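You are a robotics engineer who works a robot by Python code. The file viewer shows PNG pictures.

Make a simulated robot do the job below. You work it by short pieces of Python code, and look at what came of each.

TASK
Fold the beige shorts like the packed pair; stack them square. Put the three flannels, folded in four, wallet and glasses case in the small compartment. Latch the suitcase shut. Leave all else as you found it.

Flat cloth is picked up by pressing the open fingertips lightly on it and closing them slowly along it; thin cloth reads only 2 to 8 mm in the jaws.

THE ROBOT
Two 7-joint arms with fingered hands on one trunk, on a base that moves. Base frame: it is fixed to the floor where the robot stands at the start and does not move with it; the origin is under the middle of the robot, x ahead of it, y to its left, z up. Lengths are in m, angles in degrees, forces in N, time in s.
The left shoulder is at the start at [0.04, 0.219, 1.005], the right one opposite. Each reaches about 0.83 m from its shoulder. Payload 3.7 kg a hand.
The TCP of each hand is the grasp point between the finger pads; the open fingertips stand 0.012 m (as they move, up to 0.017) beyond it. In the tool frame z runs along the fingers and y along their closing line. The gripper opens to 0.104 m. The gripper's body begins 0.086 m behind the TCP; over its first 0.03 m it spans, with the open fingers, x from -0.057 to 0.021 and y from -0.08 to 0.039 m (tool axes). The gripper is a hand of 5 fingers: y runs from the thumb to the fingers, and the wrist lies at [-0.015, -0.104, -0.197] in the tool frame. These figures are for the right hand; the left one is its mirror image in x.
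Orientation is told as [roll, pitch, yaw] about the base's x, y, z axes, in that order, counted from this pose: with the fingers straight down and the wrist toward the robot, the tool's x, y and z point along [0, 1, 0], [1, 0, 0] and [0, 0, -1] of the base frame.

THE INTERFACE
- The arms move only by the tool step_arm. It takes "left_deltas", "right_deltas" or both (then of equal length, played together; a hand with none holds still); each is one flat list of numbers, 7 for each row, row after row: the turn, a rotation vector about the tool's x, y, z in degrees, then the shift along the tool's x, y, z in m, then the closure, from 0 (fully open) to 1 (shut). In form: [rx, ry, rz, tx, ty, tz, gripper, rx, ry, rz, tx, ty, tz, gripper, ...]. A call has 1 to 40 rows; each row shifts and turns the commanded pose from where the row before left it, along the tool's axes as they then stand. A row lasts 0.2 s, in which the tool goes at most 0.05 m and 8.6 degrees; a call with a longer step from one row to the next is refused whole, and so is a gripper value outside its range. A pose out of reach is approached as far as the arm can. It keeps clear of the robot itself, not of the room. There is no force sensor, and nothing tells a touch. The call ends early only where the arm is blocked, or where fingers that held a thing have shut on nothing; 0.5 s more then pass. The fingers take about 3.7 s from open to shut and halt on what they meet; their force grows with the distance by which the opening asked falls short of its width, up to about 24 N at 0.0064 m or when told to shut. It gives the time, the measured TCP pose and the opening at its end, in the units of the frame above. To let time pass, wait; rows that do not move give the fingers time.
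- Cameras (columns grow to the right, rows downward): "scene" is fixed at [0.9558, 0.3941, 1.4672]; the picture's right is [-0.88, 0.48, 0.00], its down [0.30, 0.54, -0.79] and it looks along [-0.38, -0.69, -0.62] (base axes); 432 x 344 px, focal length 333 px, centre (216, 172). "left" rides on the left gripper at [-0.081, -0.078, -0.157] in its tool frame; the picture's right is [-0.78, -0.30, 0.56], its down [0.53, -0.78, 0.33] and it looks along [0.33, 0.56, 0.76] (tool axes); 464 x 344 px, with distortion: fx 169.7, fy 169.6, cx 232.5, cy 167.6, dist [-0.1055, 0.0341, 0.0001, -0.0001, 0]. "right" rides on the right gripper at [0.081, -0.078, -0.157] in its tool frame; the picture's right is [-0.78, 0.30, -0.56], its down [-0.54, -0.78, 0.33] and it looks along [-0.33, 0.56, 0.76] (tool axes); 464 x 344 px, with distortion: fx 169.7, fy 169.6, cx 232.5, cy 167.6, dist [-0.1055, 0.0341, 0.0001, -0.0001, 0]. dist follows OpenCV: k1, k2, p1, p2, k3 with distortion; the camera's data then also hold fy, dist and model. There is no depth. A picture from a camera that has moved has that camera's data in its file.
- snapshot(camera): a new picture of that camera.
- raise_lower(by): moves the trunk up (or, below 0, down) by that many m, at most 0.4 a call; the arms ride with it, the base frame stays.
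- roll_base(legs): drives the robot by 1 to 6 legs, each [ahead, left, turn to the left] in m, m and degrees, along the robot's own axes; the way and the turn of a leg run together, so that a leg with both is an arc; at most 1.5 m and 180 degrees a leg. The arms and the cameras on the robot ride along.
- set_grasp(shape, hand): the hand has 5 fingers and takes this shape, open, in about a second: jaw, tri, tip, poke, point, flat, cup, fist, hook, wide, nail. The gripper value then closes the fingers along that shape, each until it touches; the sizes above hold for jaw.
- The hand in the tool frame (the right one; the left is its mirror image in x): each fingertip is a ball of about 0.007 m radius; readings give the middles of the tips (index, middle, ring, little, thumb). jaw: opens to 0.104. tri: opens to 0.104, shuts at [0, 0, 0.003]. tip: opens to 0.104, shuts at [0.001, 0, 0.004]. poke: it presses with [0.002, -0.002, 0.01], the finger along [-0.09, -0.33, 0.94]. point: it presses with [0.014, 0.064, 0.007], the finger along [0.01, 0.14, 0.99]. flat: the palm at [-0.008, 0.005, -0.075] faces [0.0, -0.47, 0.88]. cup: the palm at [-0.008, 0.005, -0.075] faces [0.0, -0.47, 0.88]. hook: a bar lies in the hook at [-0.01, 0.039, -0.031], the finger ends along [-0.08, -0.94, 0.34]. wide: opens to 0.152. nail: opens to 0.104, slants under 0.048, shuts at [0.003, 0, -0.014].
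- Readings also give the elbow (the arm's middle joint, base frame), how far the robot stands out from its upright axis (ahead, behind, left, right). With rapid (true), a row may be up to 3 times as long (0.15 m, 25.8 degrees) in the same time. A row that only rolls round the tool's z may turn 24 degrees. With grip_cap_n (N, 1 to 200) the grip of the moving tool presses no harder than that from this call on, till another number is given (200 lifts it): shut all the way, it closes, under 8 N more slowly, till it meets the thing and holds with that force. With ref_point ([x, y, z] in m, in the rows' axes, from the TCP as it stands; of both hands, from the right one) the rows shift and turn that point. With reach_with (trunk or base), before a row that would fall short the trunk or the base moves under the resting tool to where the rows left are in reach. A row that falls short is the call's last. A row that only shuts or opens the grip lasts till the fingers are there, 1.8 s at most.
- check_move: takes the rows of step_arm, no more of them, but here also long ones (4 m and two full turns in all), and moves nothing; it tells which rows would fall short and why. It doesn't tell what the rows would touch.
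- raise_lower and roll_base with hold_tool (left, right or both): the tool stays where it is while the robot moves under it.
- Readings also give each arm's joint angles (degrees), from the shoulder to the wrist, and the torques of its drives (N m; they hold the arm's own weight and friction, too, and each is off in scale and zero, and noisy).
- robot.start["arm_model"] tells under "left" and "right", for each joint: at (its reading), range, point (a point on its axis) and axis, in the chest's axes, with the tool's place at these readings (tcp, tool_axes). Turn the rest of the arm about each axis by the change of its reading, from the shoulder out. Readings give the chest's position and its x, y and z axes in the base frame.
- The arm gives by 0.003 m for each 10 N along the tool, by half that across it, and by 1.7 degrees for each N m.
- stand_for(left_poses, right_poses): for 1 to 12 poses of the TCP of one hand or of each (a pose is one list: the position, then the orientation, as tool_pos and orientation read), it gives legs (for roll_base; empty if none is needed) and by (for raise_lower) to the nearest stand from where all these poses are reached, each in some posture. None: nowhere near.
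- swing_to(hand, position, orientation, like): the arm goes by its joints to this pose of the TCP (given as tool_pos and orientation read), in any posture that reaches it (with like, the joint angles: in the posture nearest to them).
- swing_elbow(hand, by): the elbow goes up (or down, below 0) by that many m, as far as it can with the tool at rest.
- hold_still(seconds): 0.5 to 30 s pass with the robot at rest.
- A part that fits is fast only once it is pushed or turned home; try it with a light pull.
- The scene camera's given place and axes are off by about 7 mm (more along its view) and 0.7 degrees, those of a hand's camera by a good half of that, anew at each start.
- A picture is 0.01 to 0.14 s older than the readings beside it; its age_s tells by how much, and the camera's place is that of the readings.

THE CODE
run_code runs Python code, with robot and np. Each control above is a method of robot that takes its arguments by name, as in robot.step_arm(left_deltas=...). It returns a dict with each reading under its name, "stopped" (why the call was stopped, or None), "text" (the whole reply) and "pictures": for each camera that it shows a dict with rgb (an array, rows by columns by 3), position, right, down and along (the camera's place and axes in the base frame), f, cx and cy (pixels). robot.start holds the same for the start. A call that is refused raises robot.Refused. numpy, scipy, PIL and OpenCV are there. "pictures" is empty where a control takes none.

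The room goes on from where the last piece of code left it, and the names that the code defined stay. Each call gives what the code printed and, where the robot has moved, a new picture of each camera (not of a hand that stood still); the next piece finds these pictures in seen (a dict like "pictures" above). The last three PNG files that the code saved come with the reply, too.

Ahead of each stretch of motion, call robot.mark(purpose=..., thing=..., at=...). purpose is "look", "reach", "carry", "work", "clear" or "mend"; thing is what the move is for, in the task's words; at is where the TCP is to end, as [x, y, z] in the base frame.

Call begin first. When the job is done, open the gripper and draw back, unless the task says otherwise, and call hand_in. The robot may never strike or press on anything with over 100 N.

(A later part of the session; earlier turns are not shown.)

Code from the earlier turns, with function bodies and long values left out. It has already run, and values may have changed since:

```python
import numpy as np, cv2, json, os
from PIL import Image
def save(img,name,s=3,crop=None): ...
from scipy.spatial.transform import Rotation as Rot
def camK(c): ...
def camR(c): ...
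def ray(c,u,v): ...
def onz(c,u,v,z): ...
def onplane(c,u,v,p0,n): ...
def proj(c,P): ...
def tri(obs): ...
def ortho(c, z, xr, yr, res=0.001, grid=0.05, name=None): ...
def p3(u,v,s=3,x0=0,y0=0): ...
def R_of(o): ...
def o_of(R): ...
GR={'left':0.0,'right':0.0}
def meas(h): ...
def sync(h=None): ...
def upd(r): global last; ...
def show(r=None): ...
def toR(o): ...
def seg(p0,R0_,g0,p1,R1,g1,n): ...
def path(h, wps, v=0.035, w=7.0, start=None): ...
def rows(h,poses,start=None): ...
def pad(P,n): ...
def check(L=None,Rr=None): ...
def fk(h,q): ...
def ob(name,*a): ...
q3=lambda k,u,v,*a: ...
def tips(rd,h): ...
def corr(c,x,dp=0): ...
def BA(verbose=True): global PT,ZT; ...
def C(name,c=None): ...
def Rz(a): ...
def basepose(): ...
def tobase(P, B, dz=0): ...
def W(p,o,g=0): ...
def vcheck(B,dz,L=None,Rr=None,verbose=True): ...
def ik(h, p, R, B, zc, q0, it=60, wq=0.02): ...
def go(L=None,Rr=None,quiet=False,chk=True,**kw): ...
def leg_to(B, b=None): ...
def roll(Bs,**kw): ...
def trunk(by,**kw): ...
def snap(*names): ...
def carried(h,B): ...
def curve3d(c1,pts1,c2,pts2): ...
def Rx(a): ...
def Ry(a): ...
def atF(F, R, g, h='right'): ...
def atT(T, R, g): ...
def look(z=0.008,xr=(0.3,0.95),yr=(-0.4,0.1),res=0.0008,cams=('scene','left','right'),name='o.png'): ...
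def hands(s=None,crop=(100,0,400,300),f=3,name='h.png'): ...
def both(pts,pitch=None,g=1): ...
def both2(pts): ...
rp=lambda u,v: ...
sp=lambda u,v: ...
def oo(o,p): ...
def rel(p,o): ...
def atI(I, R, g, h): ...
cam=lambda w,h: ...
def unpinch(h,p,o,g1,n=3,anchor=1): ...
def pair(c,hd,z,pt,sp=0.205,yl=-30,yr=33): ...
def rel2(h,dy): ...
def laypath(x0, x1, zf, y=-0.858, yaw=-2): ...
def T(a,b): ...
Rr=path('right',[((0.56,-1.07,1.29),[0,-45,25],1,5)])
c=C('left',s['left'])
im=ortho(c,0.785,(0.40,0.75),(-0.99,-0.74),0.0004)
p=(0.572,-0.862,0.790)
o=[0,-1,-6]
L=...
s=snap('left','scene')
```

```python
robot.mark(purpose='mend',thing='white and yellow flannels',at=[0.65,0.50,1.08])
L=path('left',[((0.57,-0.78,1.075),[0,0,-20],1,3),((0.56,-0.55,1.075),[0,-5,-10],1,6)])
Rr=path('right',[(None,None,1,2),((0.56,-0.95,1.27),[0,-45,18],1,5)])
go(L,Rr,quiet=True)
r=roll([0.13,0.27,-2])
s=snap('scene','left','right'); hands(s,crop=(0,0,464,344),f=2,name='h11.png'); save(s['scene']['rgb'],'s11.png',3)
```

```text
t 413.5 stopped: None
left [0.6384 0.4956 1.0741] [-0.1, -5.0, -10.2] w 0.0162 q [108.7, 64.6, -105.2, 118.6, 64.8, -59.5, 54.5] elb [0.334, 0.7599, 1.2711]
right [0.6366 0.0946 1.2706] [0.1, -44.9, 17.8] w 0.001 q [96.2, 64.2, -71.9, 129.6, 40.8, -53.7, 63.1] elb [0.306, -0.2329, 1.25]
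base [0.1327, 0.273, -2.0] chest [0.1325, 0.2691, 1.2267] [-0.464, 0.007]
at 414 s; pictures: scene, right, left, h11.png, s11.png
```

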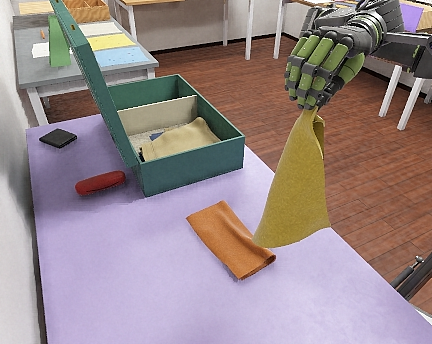

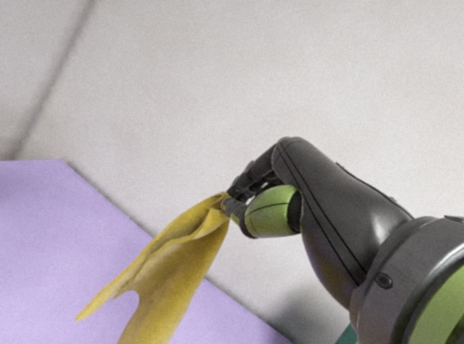

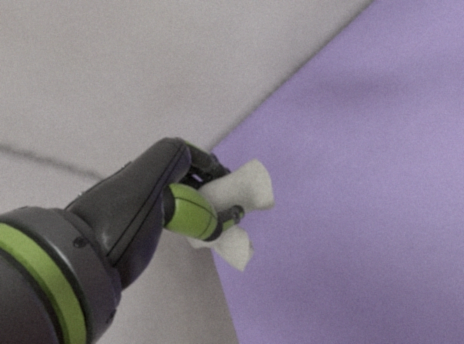

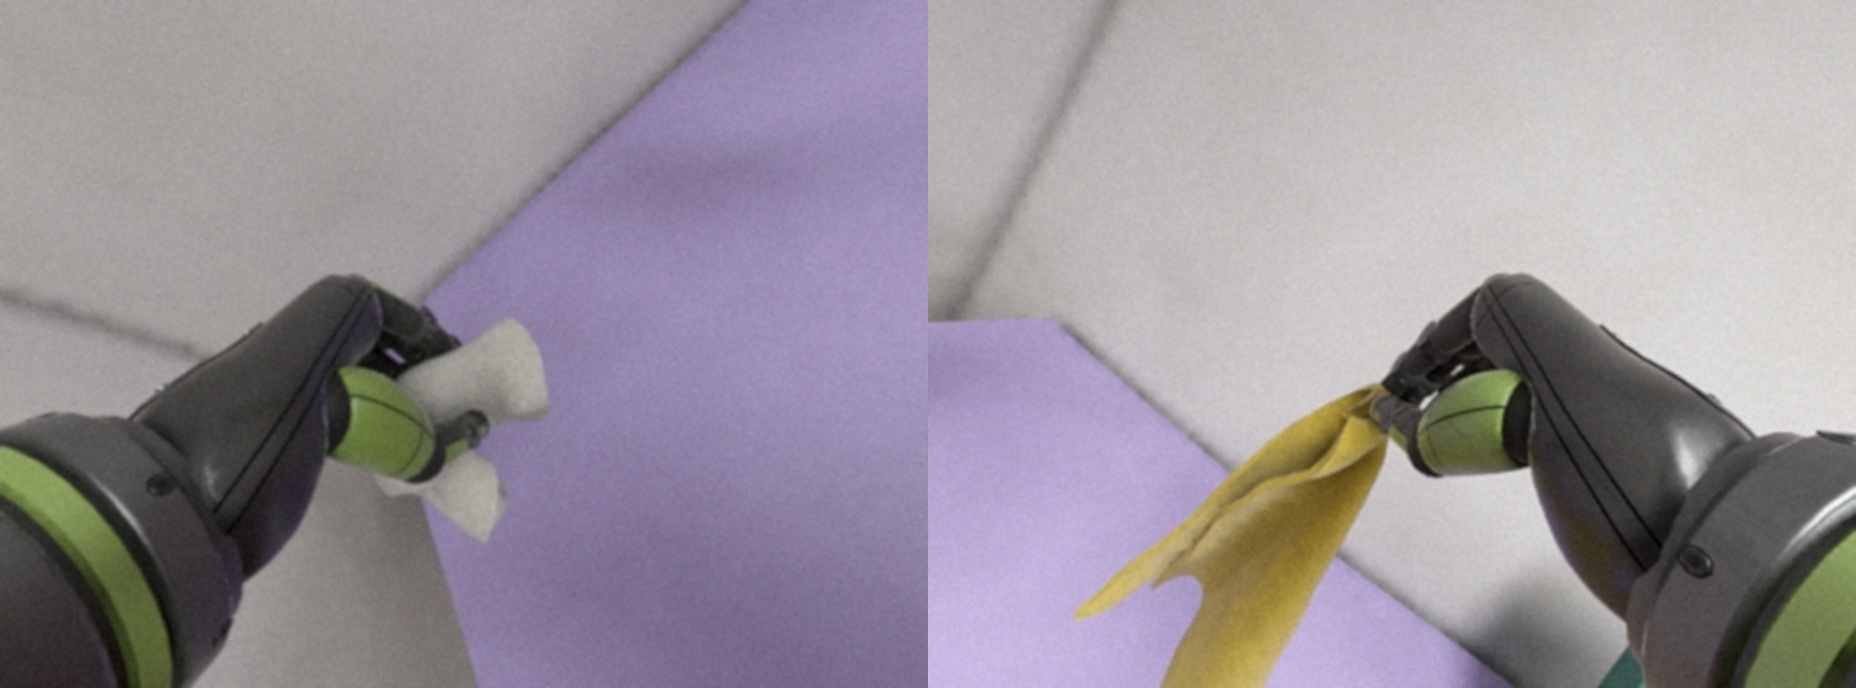

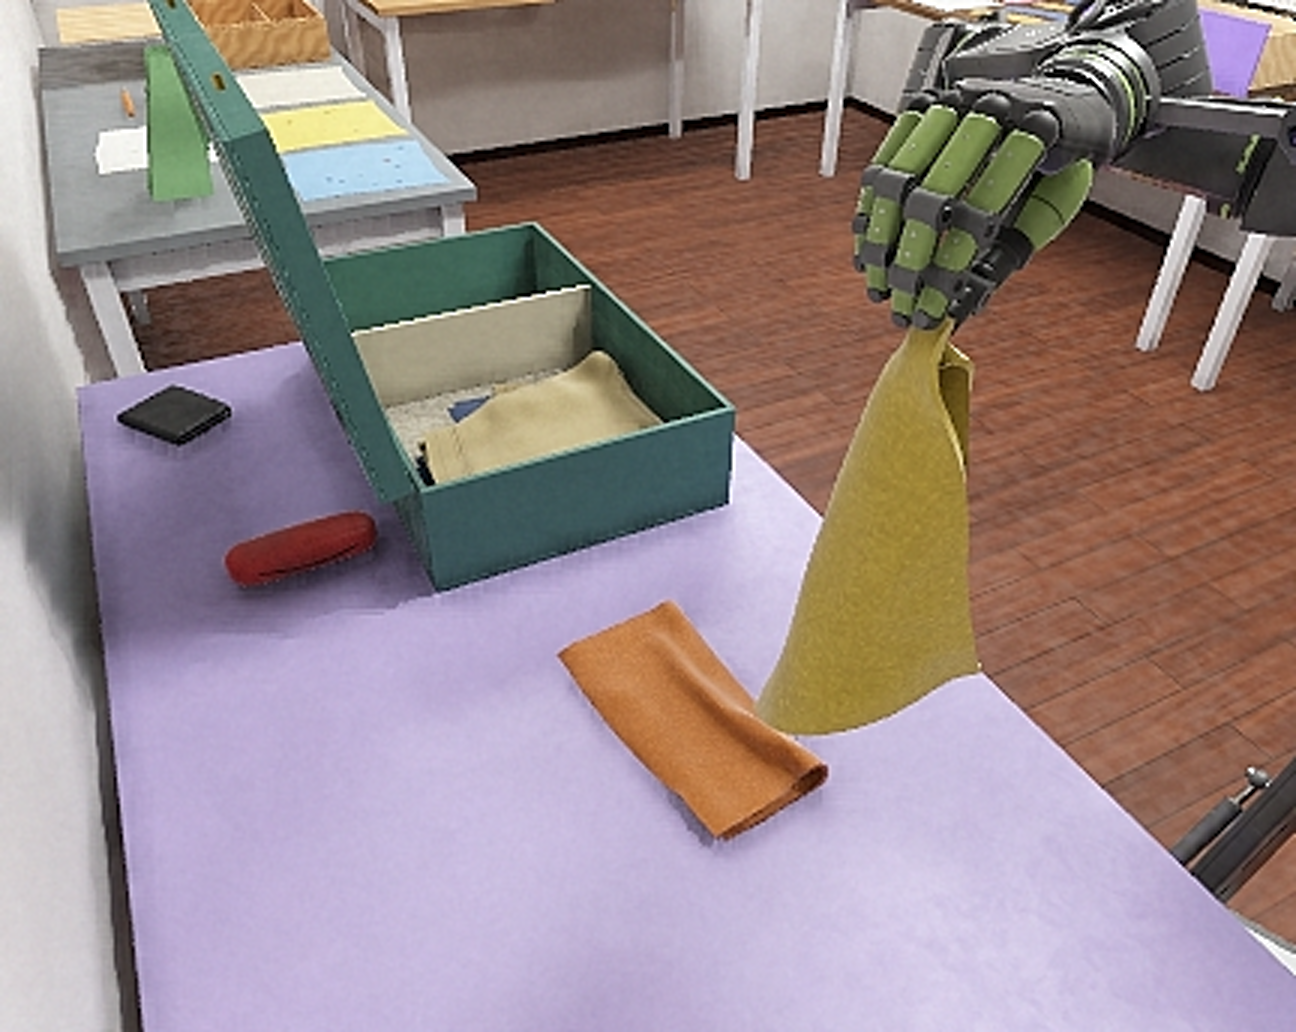

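```python
print(tri([(C('scene',s['scene']),978/3,668/3),(C('right',s['right']),(1075-928)/2,617/2)]))
robot.mark(purpose='mend',thing='white flannel',at=[0.70,0.56,0.815])
L=path('left',[((0.56,0.57,0.96),[0,-3,-5],1,4),((0.55,0.58,0.885),[0,0,-3],1,2),((0.60,0.575,0.845),[0,0,-3],1,2),((0.67,0.565,0.82),[0,0,-3],1,2),((0.70,0.56,0.815),[0,0,-3],1,1),
 (None,None,0.35,1),((0.69,0.555,0.86),[0,-2,-6],0.3,2),((0.62,0.53,0.96),[0,-8,-15],0.3,4)])
go(L)
s=snap('scene','left','right'); hands(s,crop=(0,0,464,344),f=2,name='h12.png')
Image.fromarray(ortho(C('left',s['left']),0.775,(0.42,0.85),(0.35,0.75),0.0005)).save('o12.png')
```

```text
(array([0.6032, 0.1561, 1.0725]), [0.008, 0.008])
t 419.3 stopped: None
left [0.6186 0.5305 0.9599] [0.0, -8.1, -15.0] w 0.0719 q [98.7, 71.9, -117.8, 119.9, 42.2, -39.8, 59.6] elb [0.303, 0.7791, 1.2361]
right [0.636  0.0958 1.2712] [0.1, -45.0, 17.9] w 0.001 q [96.1, 64.2, -71.9, 129.6, 40.7, -53.6, 63.1] elb [0.306, -0.2329, 1.25]
base [0.1327, 0.273, -2.0] chest [0.1316, 0.2702, 1.2268] [-0.464, 0.007]
left err [-0.0014  0.0005 -0.0001] tips [[-0.0064, 0.0434, 0.004], [0.0107, 0.0431, 0.0037], [0.0264, 0.0437, -0.0002], [0.0423, 0.0442, -0.0124], [0.0004, -0.0438, 0.0031]] tq [9.42, -1.57, 6.23, 0.45, -0.45, 0.48, 0.06]
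at 420 s; pictures: scene, left, h12.png, o12.png
```

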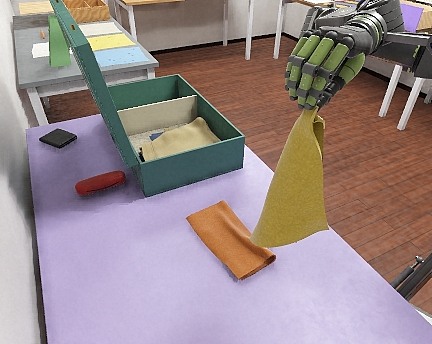

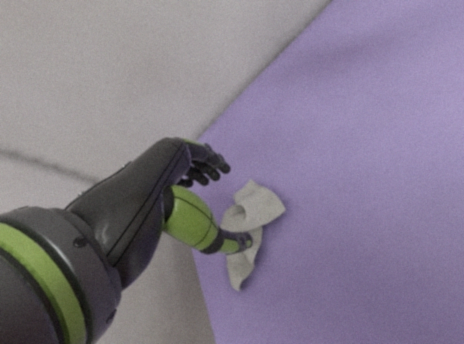

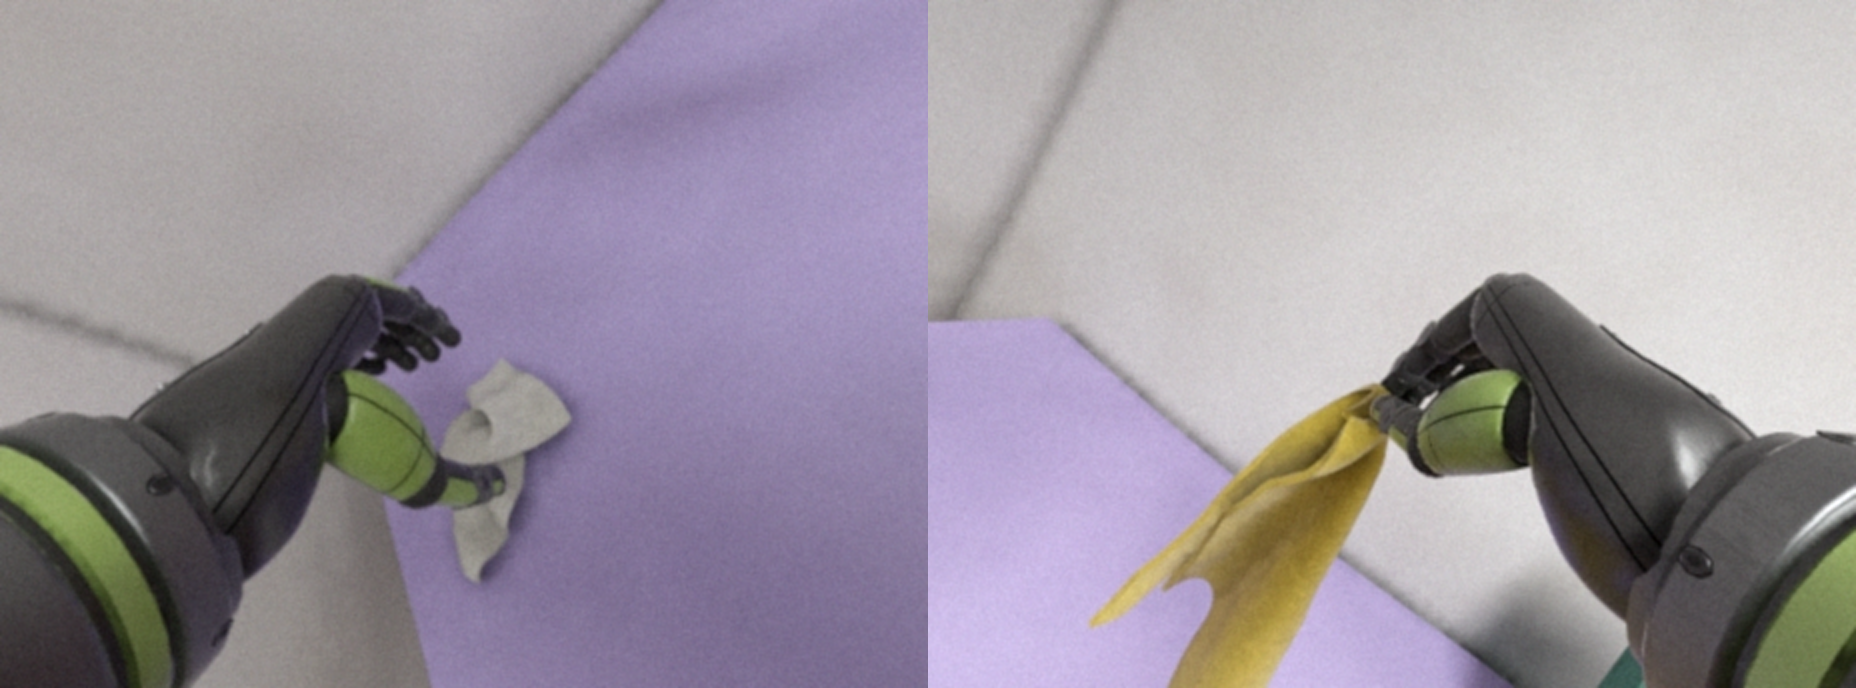

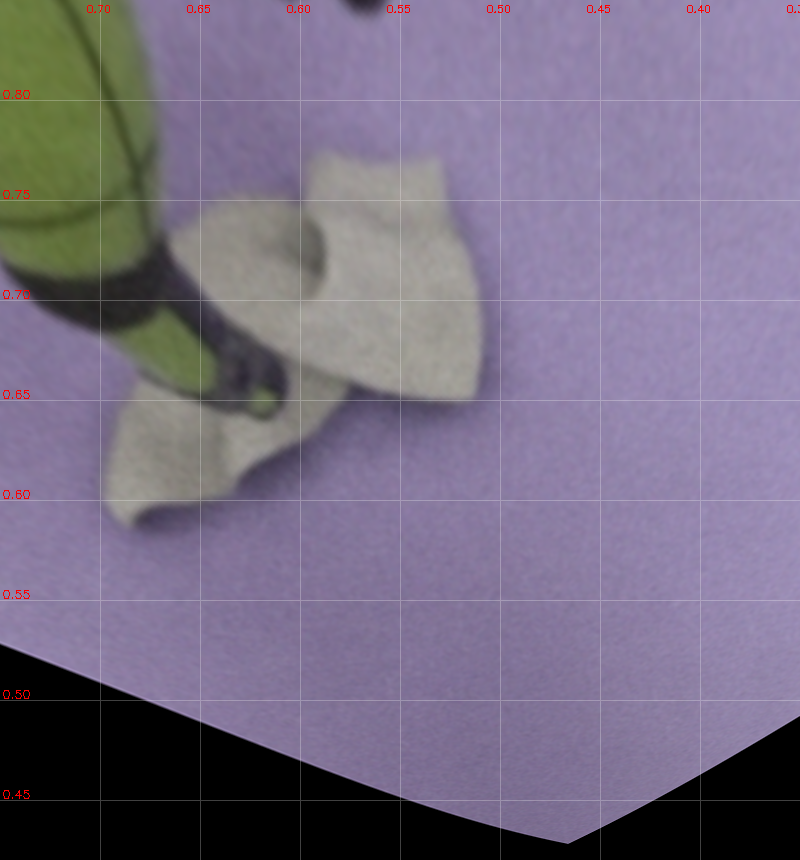

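```python
def Ryz(y,z):
    z=np.array(z,float); z/=np.linalg.norm(z); y=np.array(y,float); y-=z*(y@z); y/=np.linalg.norm(y)
    return np.stack([np.cross(y,z),y,z],1)
RLa=Ryz((0.66,0.72,0.2),(0.72,-0.62,-0.3)); print(o_of(RLa))
cor=np.array([0.661,0.2885,1.072])
pre=cor+np.array([0,0,0.02])-0.075*RLa[:,2]
L=path('left',[(pre,RLa,0.4)])
Rr=path('right',[((0.66,0.21,1.27),[0,-45,-12],1,6)])
print(len(L),pre)
check(L+path('left',[(pre+0.1*RLa[:,2],RLa,0.4)],start=L[-1]),Rr)
```

```text
[-72.1367 -11.0252  45.741 ]
12 [0.6068 0.3352 1.1146]
every row is in reach
left fingertips at the last pose, as now bent (base frame): [[0.712, 0.299, 1.097], [0.71, 0.305, 1.081], [0.706, 0.314, 1.068], [0.696, 0.328, 1.058], [0.651, 0.241, 1.075]]
right fingertips at the last pose, as now bent (base frame): [[0.672, 0.209, 1.275], [0.666, 0.198, 1.273], [0.659, 0.182, 1.278], [0.645, 0.17, 1.282], [0.66, 0.213, 1.268]]
at 420 s; pictures: scene
```

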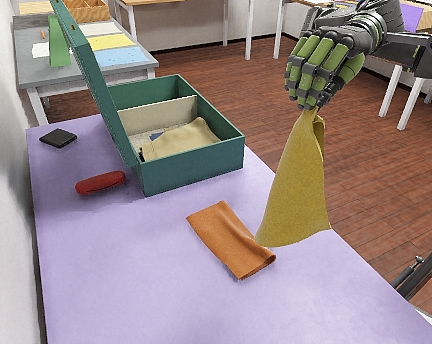

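```python
robot.mark(purpose='mend',thing='yellow flannel',at=list(pre))
Rr=path('right',[((0.66,0.21,1.27),[0,-45,-12],1,9)])
go(L,Rr)
import time
s=snap('scene','left','right'); hands(s,crop=(0,0,464,344),f=2,name='h13.png'); save(s['scene']['rgb'],'s13.png',4,(200,80,432,344))
```

```text
t 423.9 stopped: None
left [0.6071 0.3346 1.1145] [-72.2, -11.3, 45.9] w 0.0624 q [67.2, 42.8, -89.4, 139.6, -15.6, -94.4, 157.7] elb [0.4112, 0.6799, 1.1329]
right [0.6605 0.2103 1.2693] [-0.1, -45.1, -11.7] w 0.0007 q [101.6, 20.1, -80.0, 116.2, 21.8, -108.7, 84.7] elb [0.4568, -0.0509, 1.2929]
base [0.1327, 0.273, -2.0] chest [0.1332, 0.2702, 1.2273] [-0.464, 0.007]
left err [ 0.0003 -0.0006 -0.0001] tips [[-0.006, 0.0382, 0.0033], [0.0103, 0.0384, 0.0043], [0.0276, 0.039, 0.0005], [0.0434, 0.0417, -0.0121], [-0.0001, -0.0387, 0.0034]] tq [10.26, 1.12, 4.95, 2.07, -1.26, 0.05, 0.0]
right err [ 0.0005  0.0003 -0.0007] tips [[0.001, 0.0124, 0.0056], [-0.0108, 0.0093, 0.0047], [-0.0275, 0.0093, -0.0022], [-0.043, 0.004, -0.013], [0.0024, -0.0026, 0.0005]] tq [15.37, 0.6, 5.7, -0.88, -1.16, 0.12, 0.03]
at 425 s; pictures: scene, right, left, h13.png, s13.png
```

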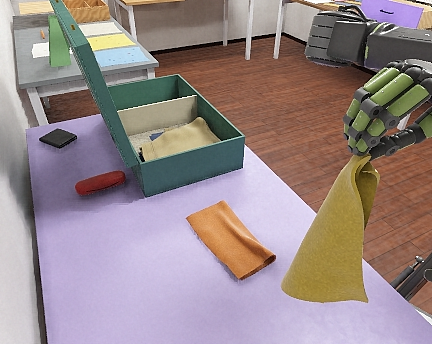

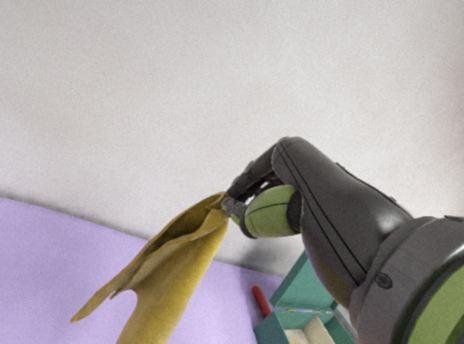

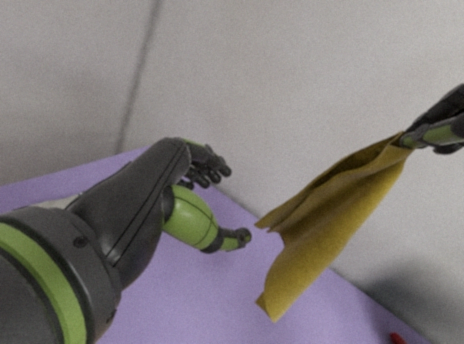

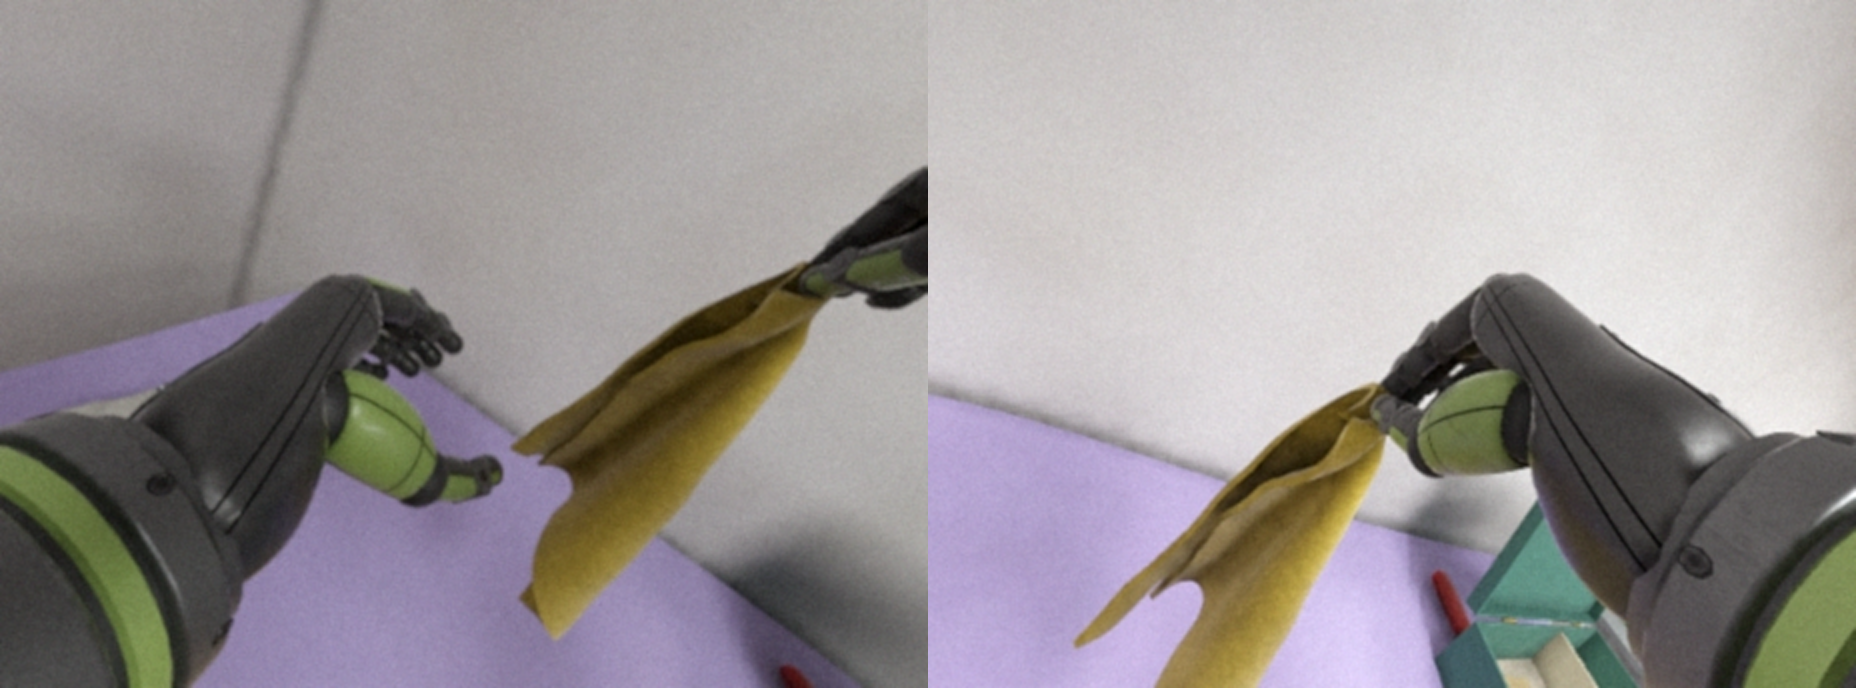

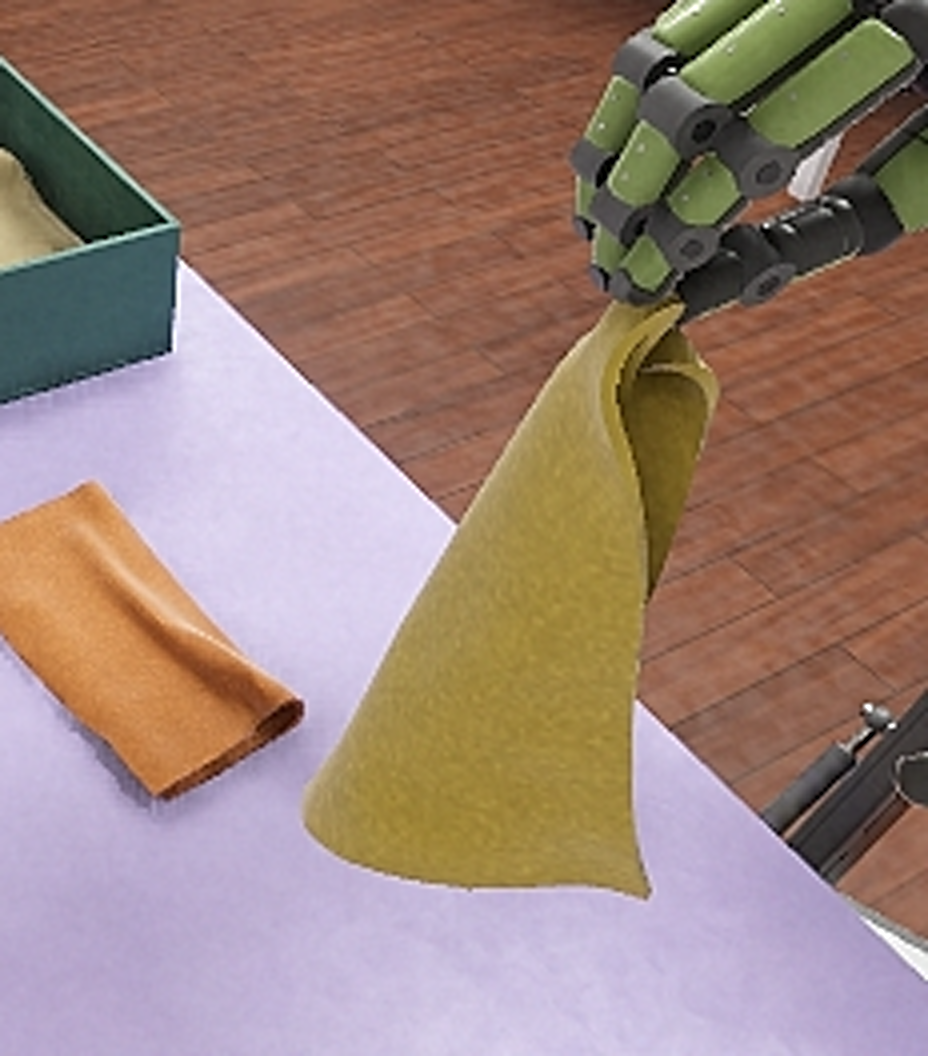

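```python
time.sleep(2)
s=snap('scene','left','right')
save(s['left']['rgb'],'l14.png',7,(220,170,360,330)); save(s['right']['rgb'],'r14.png',7,(50,220,200,344)); save(s['scene']['rgb'],'s14.png',7,(270,220,400,330))
```

```text
at 428 s; pictures: l14.png, r14.png, s14.png
```

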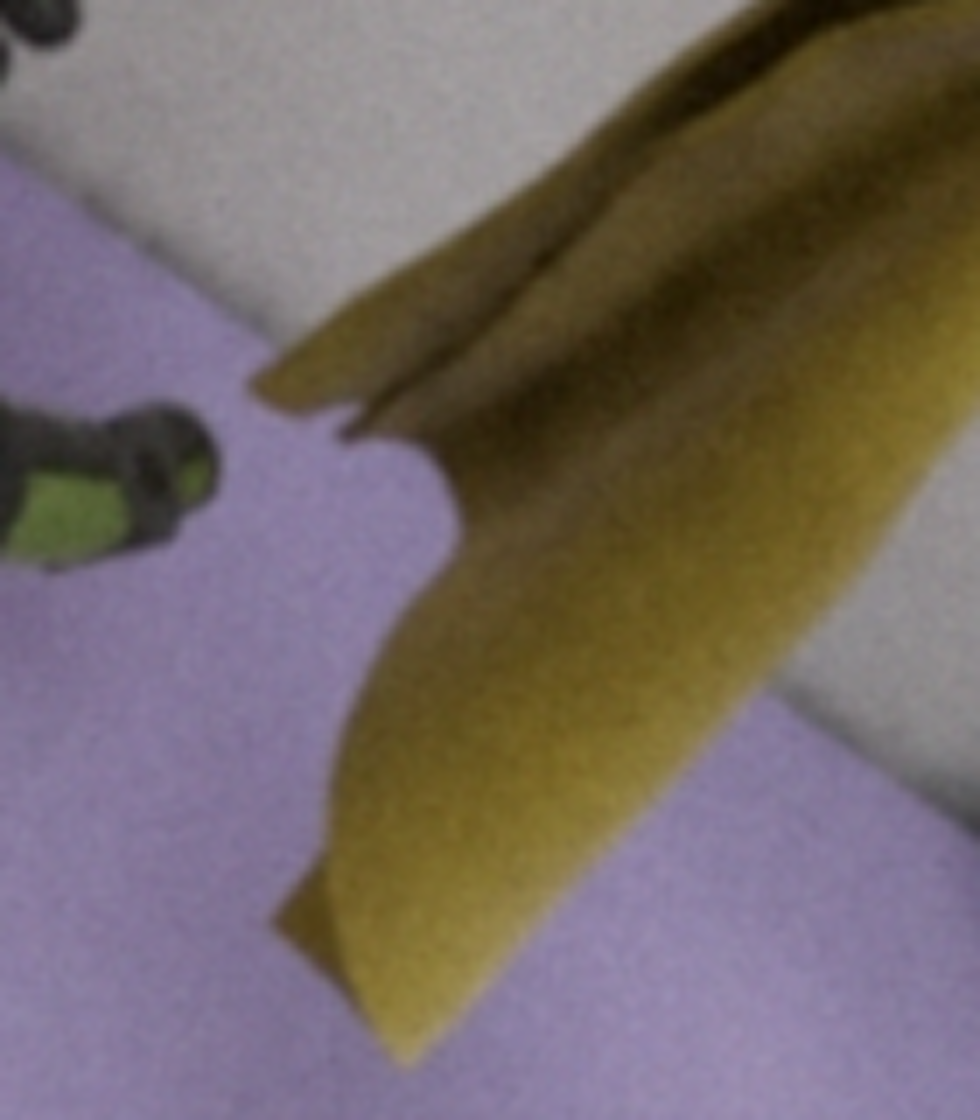

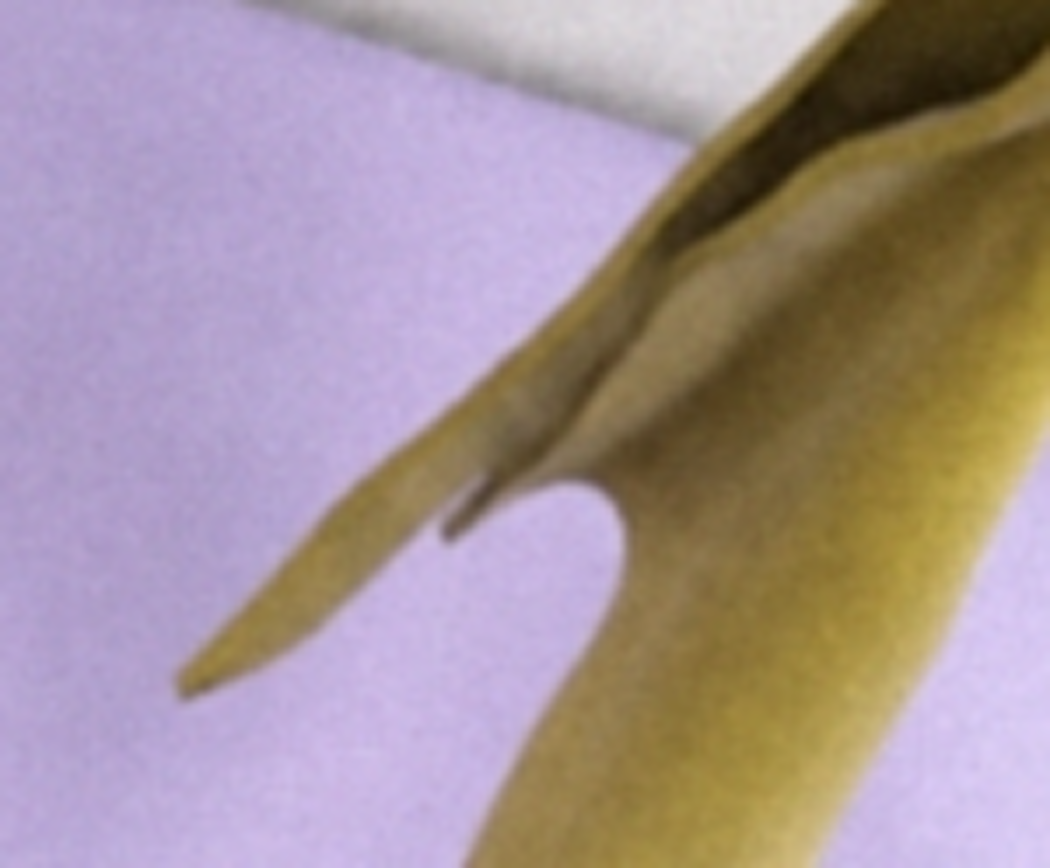

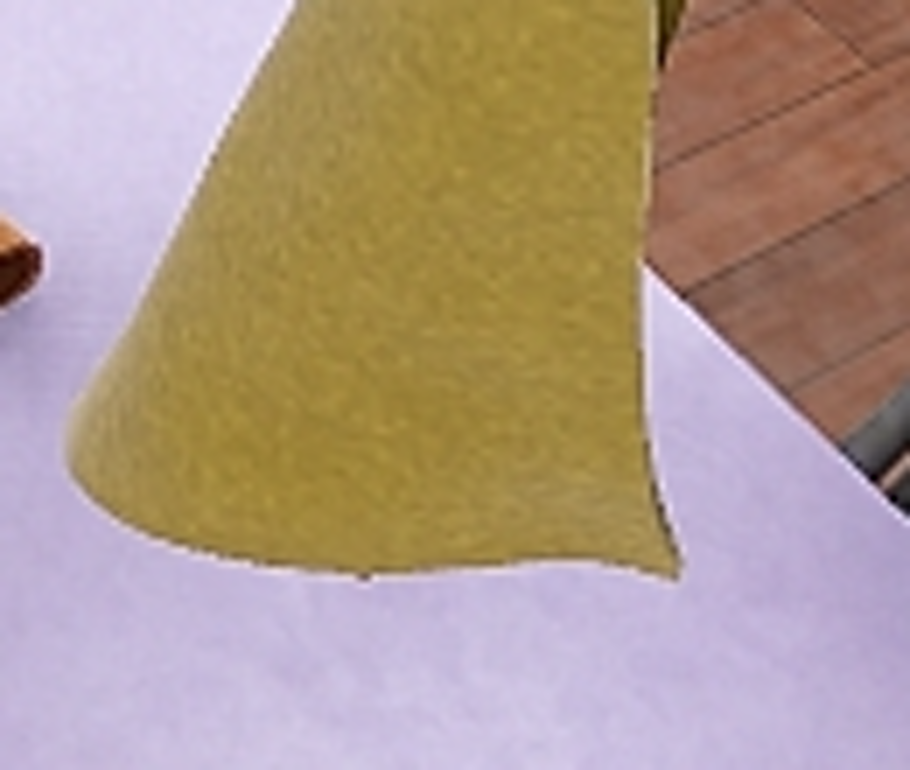

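```python
cl,cr,cs=C('left',s['left']),C('right',s['right']),C('scene',s['scene'])
def px(u,v,sc,x0,y0): return (x0+(u+0.5)/sc-0.5,y0+(v+0.5)/sc-0.5)
A,e=tri([(cl,*px(250,385,7,220,170)),(cr,*px(182,692,7,50,220)),(cs,*px(678,578,7,270,220))]); print('A',A,e)
A2,e=tri([(cl,*px(250,385,7,220,170)),(cr,*px(182,692,7,50,220))]); print('A lr',A2,e)
B,e=tri([(cl,*px(343,437,7,220,170)),(cr,*px(447,538,7,50,220))]); print('B',B,e)
D,e=tri([(cl,*px(275,920,7,220,170)),(cs,*px(365,580,7,270,220))]); print('D',D,e)
p,R=meas('left')
for q in (A,A2,B,meas('right')[0]): print(R.T@(q-p))
```

```text
A [0.6551 0.2783 1.0654] [0.001, 0.002, 0.001]
A lr [0.6543 0.279  1.0662] [0.0015, 0.0015]
B [0.6923 0.2403 1.0402] [0.0023, 0.0023]
D [0.6315 0.1966 0.9473] [0.0108, 0.0108]
[ 0.022  -0.0166  0.0844]
[ 0.0216 -0.0164  0.0831]
[ 0.0291 -0.0228  0.1425]
[-0.1924 -0.0208  0.0693]
at 428 s; pictures: none, as the robot has not moved
```

```python
tg=p+R@np.array([0.001,-0.016,0.106])
mid=p+R@np.array([0.001,-0.016,0.05])
robot.mark(purpose='mend',thing='yellow flannel',at=list(tg))
L=path('left',[(mid,RLa,0.45,2),(tg,RLa,0.55,3),(tg,RLa,0.8,1),(tg,RLa,1.0,1),(tg,RLa,1.0,1)])
go(L)
s=snap('scene','left','right'); hands(s,crop=(0,0,464,344),f=2,name='h15.png'); save(s['scene']['rgb'],'s15.png',4,(200,80,432,344))
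```

```text
t 432.4 stopped: None
left [0.6729 0.2575 1.079 ] [-72.2, -11.1, 45.9] w 0.0 q [58.6, 26.5, -81.3, 117.8, -20.1, -86.2, 152.4] elb [0.433, 0.603, 1.077]
right [0.66   0.21   1.2696] [-0.1, -45.1, -11.7] w 0.0007 q [101.7, 20.1, -79.9, 116.3, 21.9, -108.8, 84.6] elb [0.4568, -0.0509, 1.2929]
base [0.1327, 0.273, -1.9] chest [0.1334, 0.2698, 1.2268] [-0.464, 0.007]
left err [-0.0001 -0.0005  0.0003] tips [[-0.0085, 0.0056, 0.0061], [0.0061, 0.0052, 0.0051], [0.0267, -0.0003, -0.0007], [0.0426, 0.0008, -0.0118], [-0.0029, -0.0076, 0.0032]] tq [12.53, -0.26, 5.16, 2.56, -1.24, 0.18, 0.1]
at 433 s; pictures: scene, left, h15.png, s15.png
```

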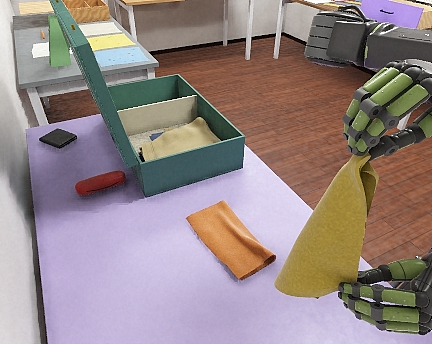

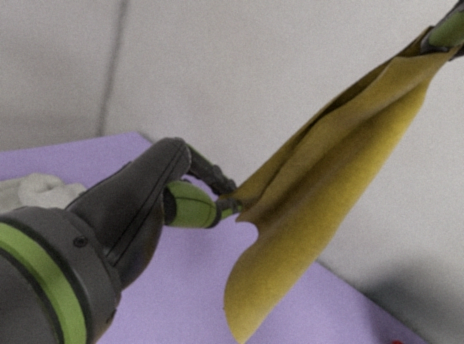

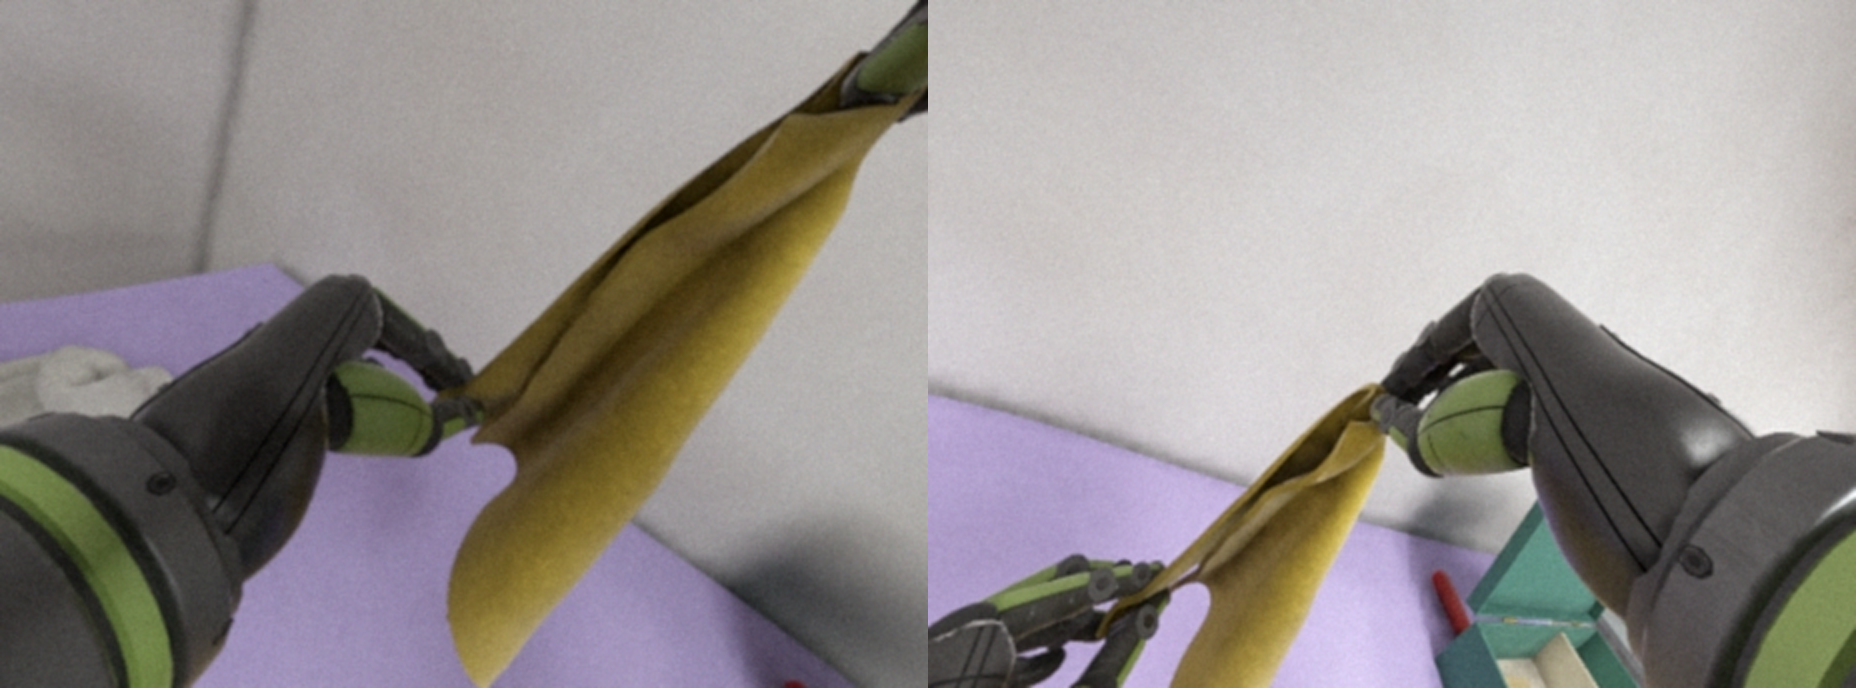

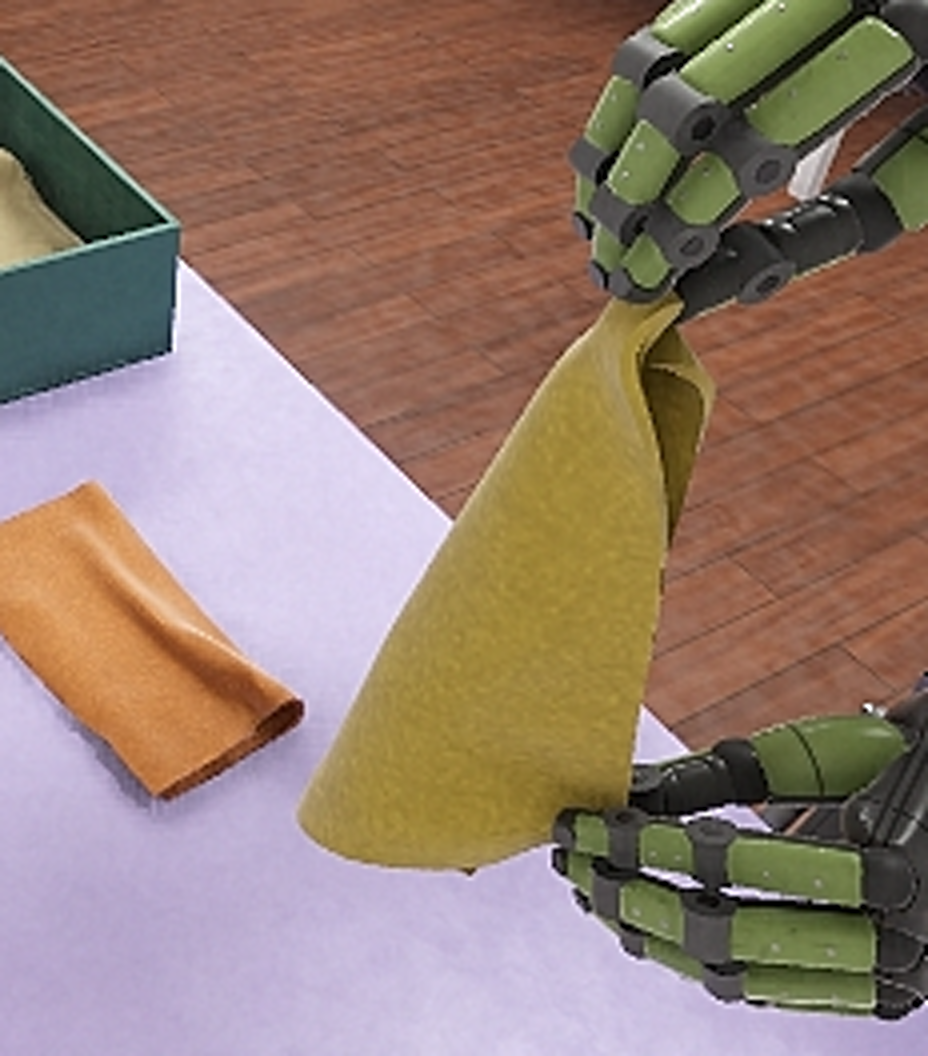

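```python
def keypts(w,h):
    m=1 if h=='right' else -1
    P=[(0.081*m,-0.078,-0.157),(-0.015*m,-0.104,-0.197),(-0.015*m,-0.02,-0.1),(0,0,-0.02),(-0.015*m,0.04,-0.06)]
    return np.array([w[0]+w[1]@np.array(q) for q in P])
def mind(L,Rr):
    n=max(len(L),len(Rr)); out=[]
    for a,b in zip(pad(L,n),pad(Rr,n)):
        A_,B_=keypts(a,'left'),keypts(b,'right'); d=np.linalg.norm(A_[:,None]-B_[None],axis=2)
        out.append((round(float(d.min()),3),round(float(np.linalg.norm(a[0]-b[0])),3)))
    return out
L=path('left',[((0.64,0.335,1.085),Rot.from_rotvec(0.5*Rot.from_matrix(R_of([0,-8,-18])@RLa.T).as_rotvec()).as_matrix()@RLa,1,6),((0.58,0.345,1.08),[0,-8,-18],1,7)])
Rr=path('right',[((0.625,0.185,1.19),[0,-28,5],1,6),((0.573,0.153,1.08),[0,-8,15],1,7)])
print(mind(L,Rr)); check(L,Rr)
```

```text
[(0.13, 0.189), (0.115, 0.183), (0.105, 0.179), (0.1, 0.178), (0.101, 0.179), (0.107, 0.184), (0.102, 0.181), (0.099, 0.179), (0.096, 0.179), (0.094, 0.18), (0.093, 0.183), (0.092, 0.187), (0.093, 0.192)]
every row is in reach
left fingertips at the last pose, as now bent (base frame): [[0.583, 0.336, 1.076], [0.587, 0.35, 1.076], [0.587, 0.371, 1.08], [0.592, 0.386, 1.092], [0.573, 0.344, 1.075]]
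right fingertips at the last pose, as now bent (base frame): [[0.585, 0.158, 1.077], [0.585, 0.145, 1.076], [0.589, 0.129, 1.083], [0.587, 0.113, 1.093], [0.571, 0.155, 1.079]]
at 433 s; pictures: scene
```

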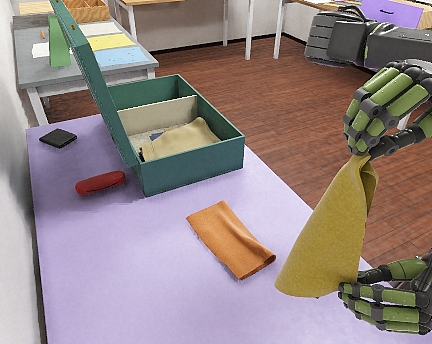

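```python
robot.mark(purpose='mend',thing='yellow flannel',at=[0.58,0.345,1.08])
go(L,Rr)
time.sleep(1)
s=snap('scene','left','right'); hands(s,crop=(0,0,464,344),f=2,name='h16.png'); save(s['scene']['rgb'],'s16.png',4,(200,80,432,344))
```

```text
t 435.5 stopped: None
left [0.5794 0.3438 1.0795] [0.1, -8.2, -18.1] w 0.0 q [98.8, 45.2, -92.0, 130.1, 54.0, -74.6, 75.1] elb [0.4189, 0.6898, 1.262]
right [0.573  0.1519 1.0798] [0.0, -7.9, 15.2] w 0.001 q [84.6, 47.1, -76.0, 130.4, 52.9, -80.9, 65.7] elb [0.384, -0.178, 1.2099]
base [0.1327, 0.273, -1.9] chest [0.1329, 0.2693, 1.2263] [-0.464, 0.007]
left err [-0.0006 -0.0012 -0.0005] tips [[-0.0082, 0.0062, 0.0055], [0.0061, 0.0052, 0.0051], [0.0267, -0.0003, -0.0007], [0.0426, 0.0008, -0.0118], [-0.0042, -0.0057, 0.0035]] tq [12.19, -0.1, 5.38, -1.15, -0.79, -0.25, 0.01]
right err [ 0.     -0.0011 -0.0002] tips [[0.001, 0.0124, 0.0056], [-0.0111, 0.0073, 0.0045], [-0.0275, 0.0093, -0.0022], [-0.043, 0.004, -0.013], [0.003, -0.0032, 0.0007]] tq [12.55, 1.33, 5.27, -0.55, -0.81, -0.03, -0.12]
at 437 s; pictures: scene, right, left, h16.png, s16.png
```

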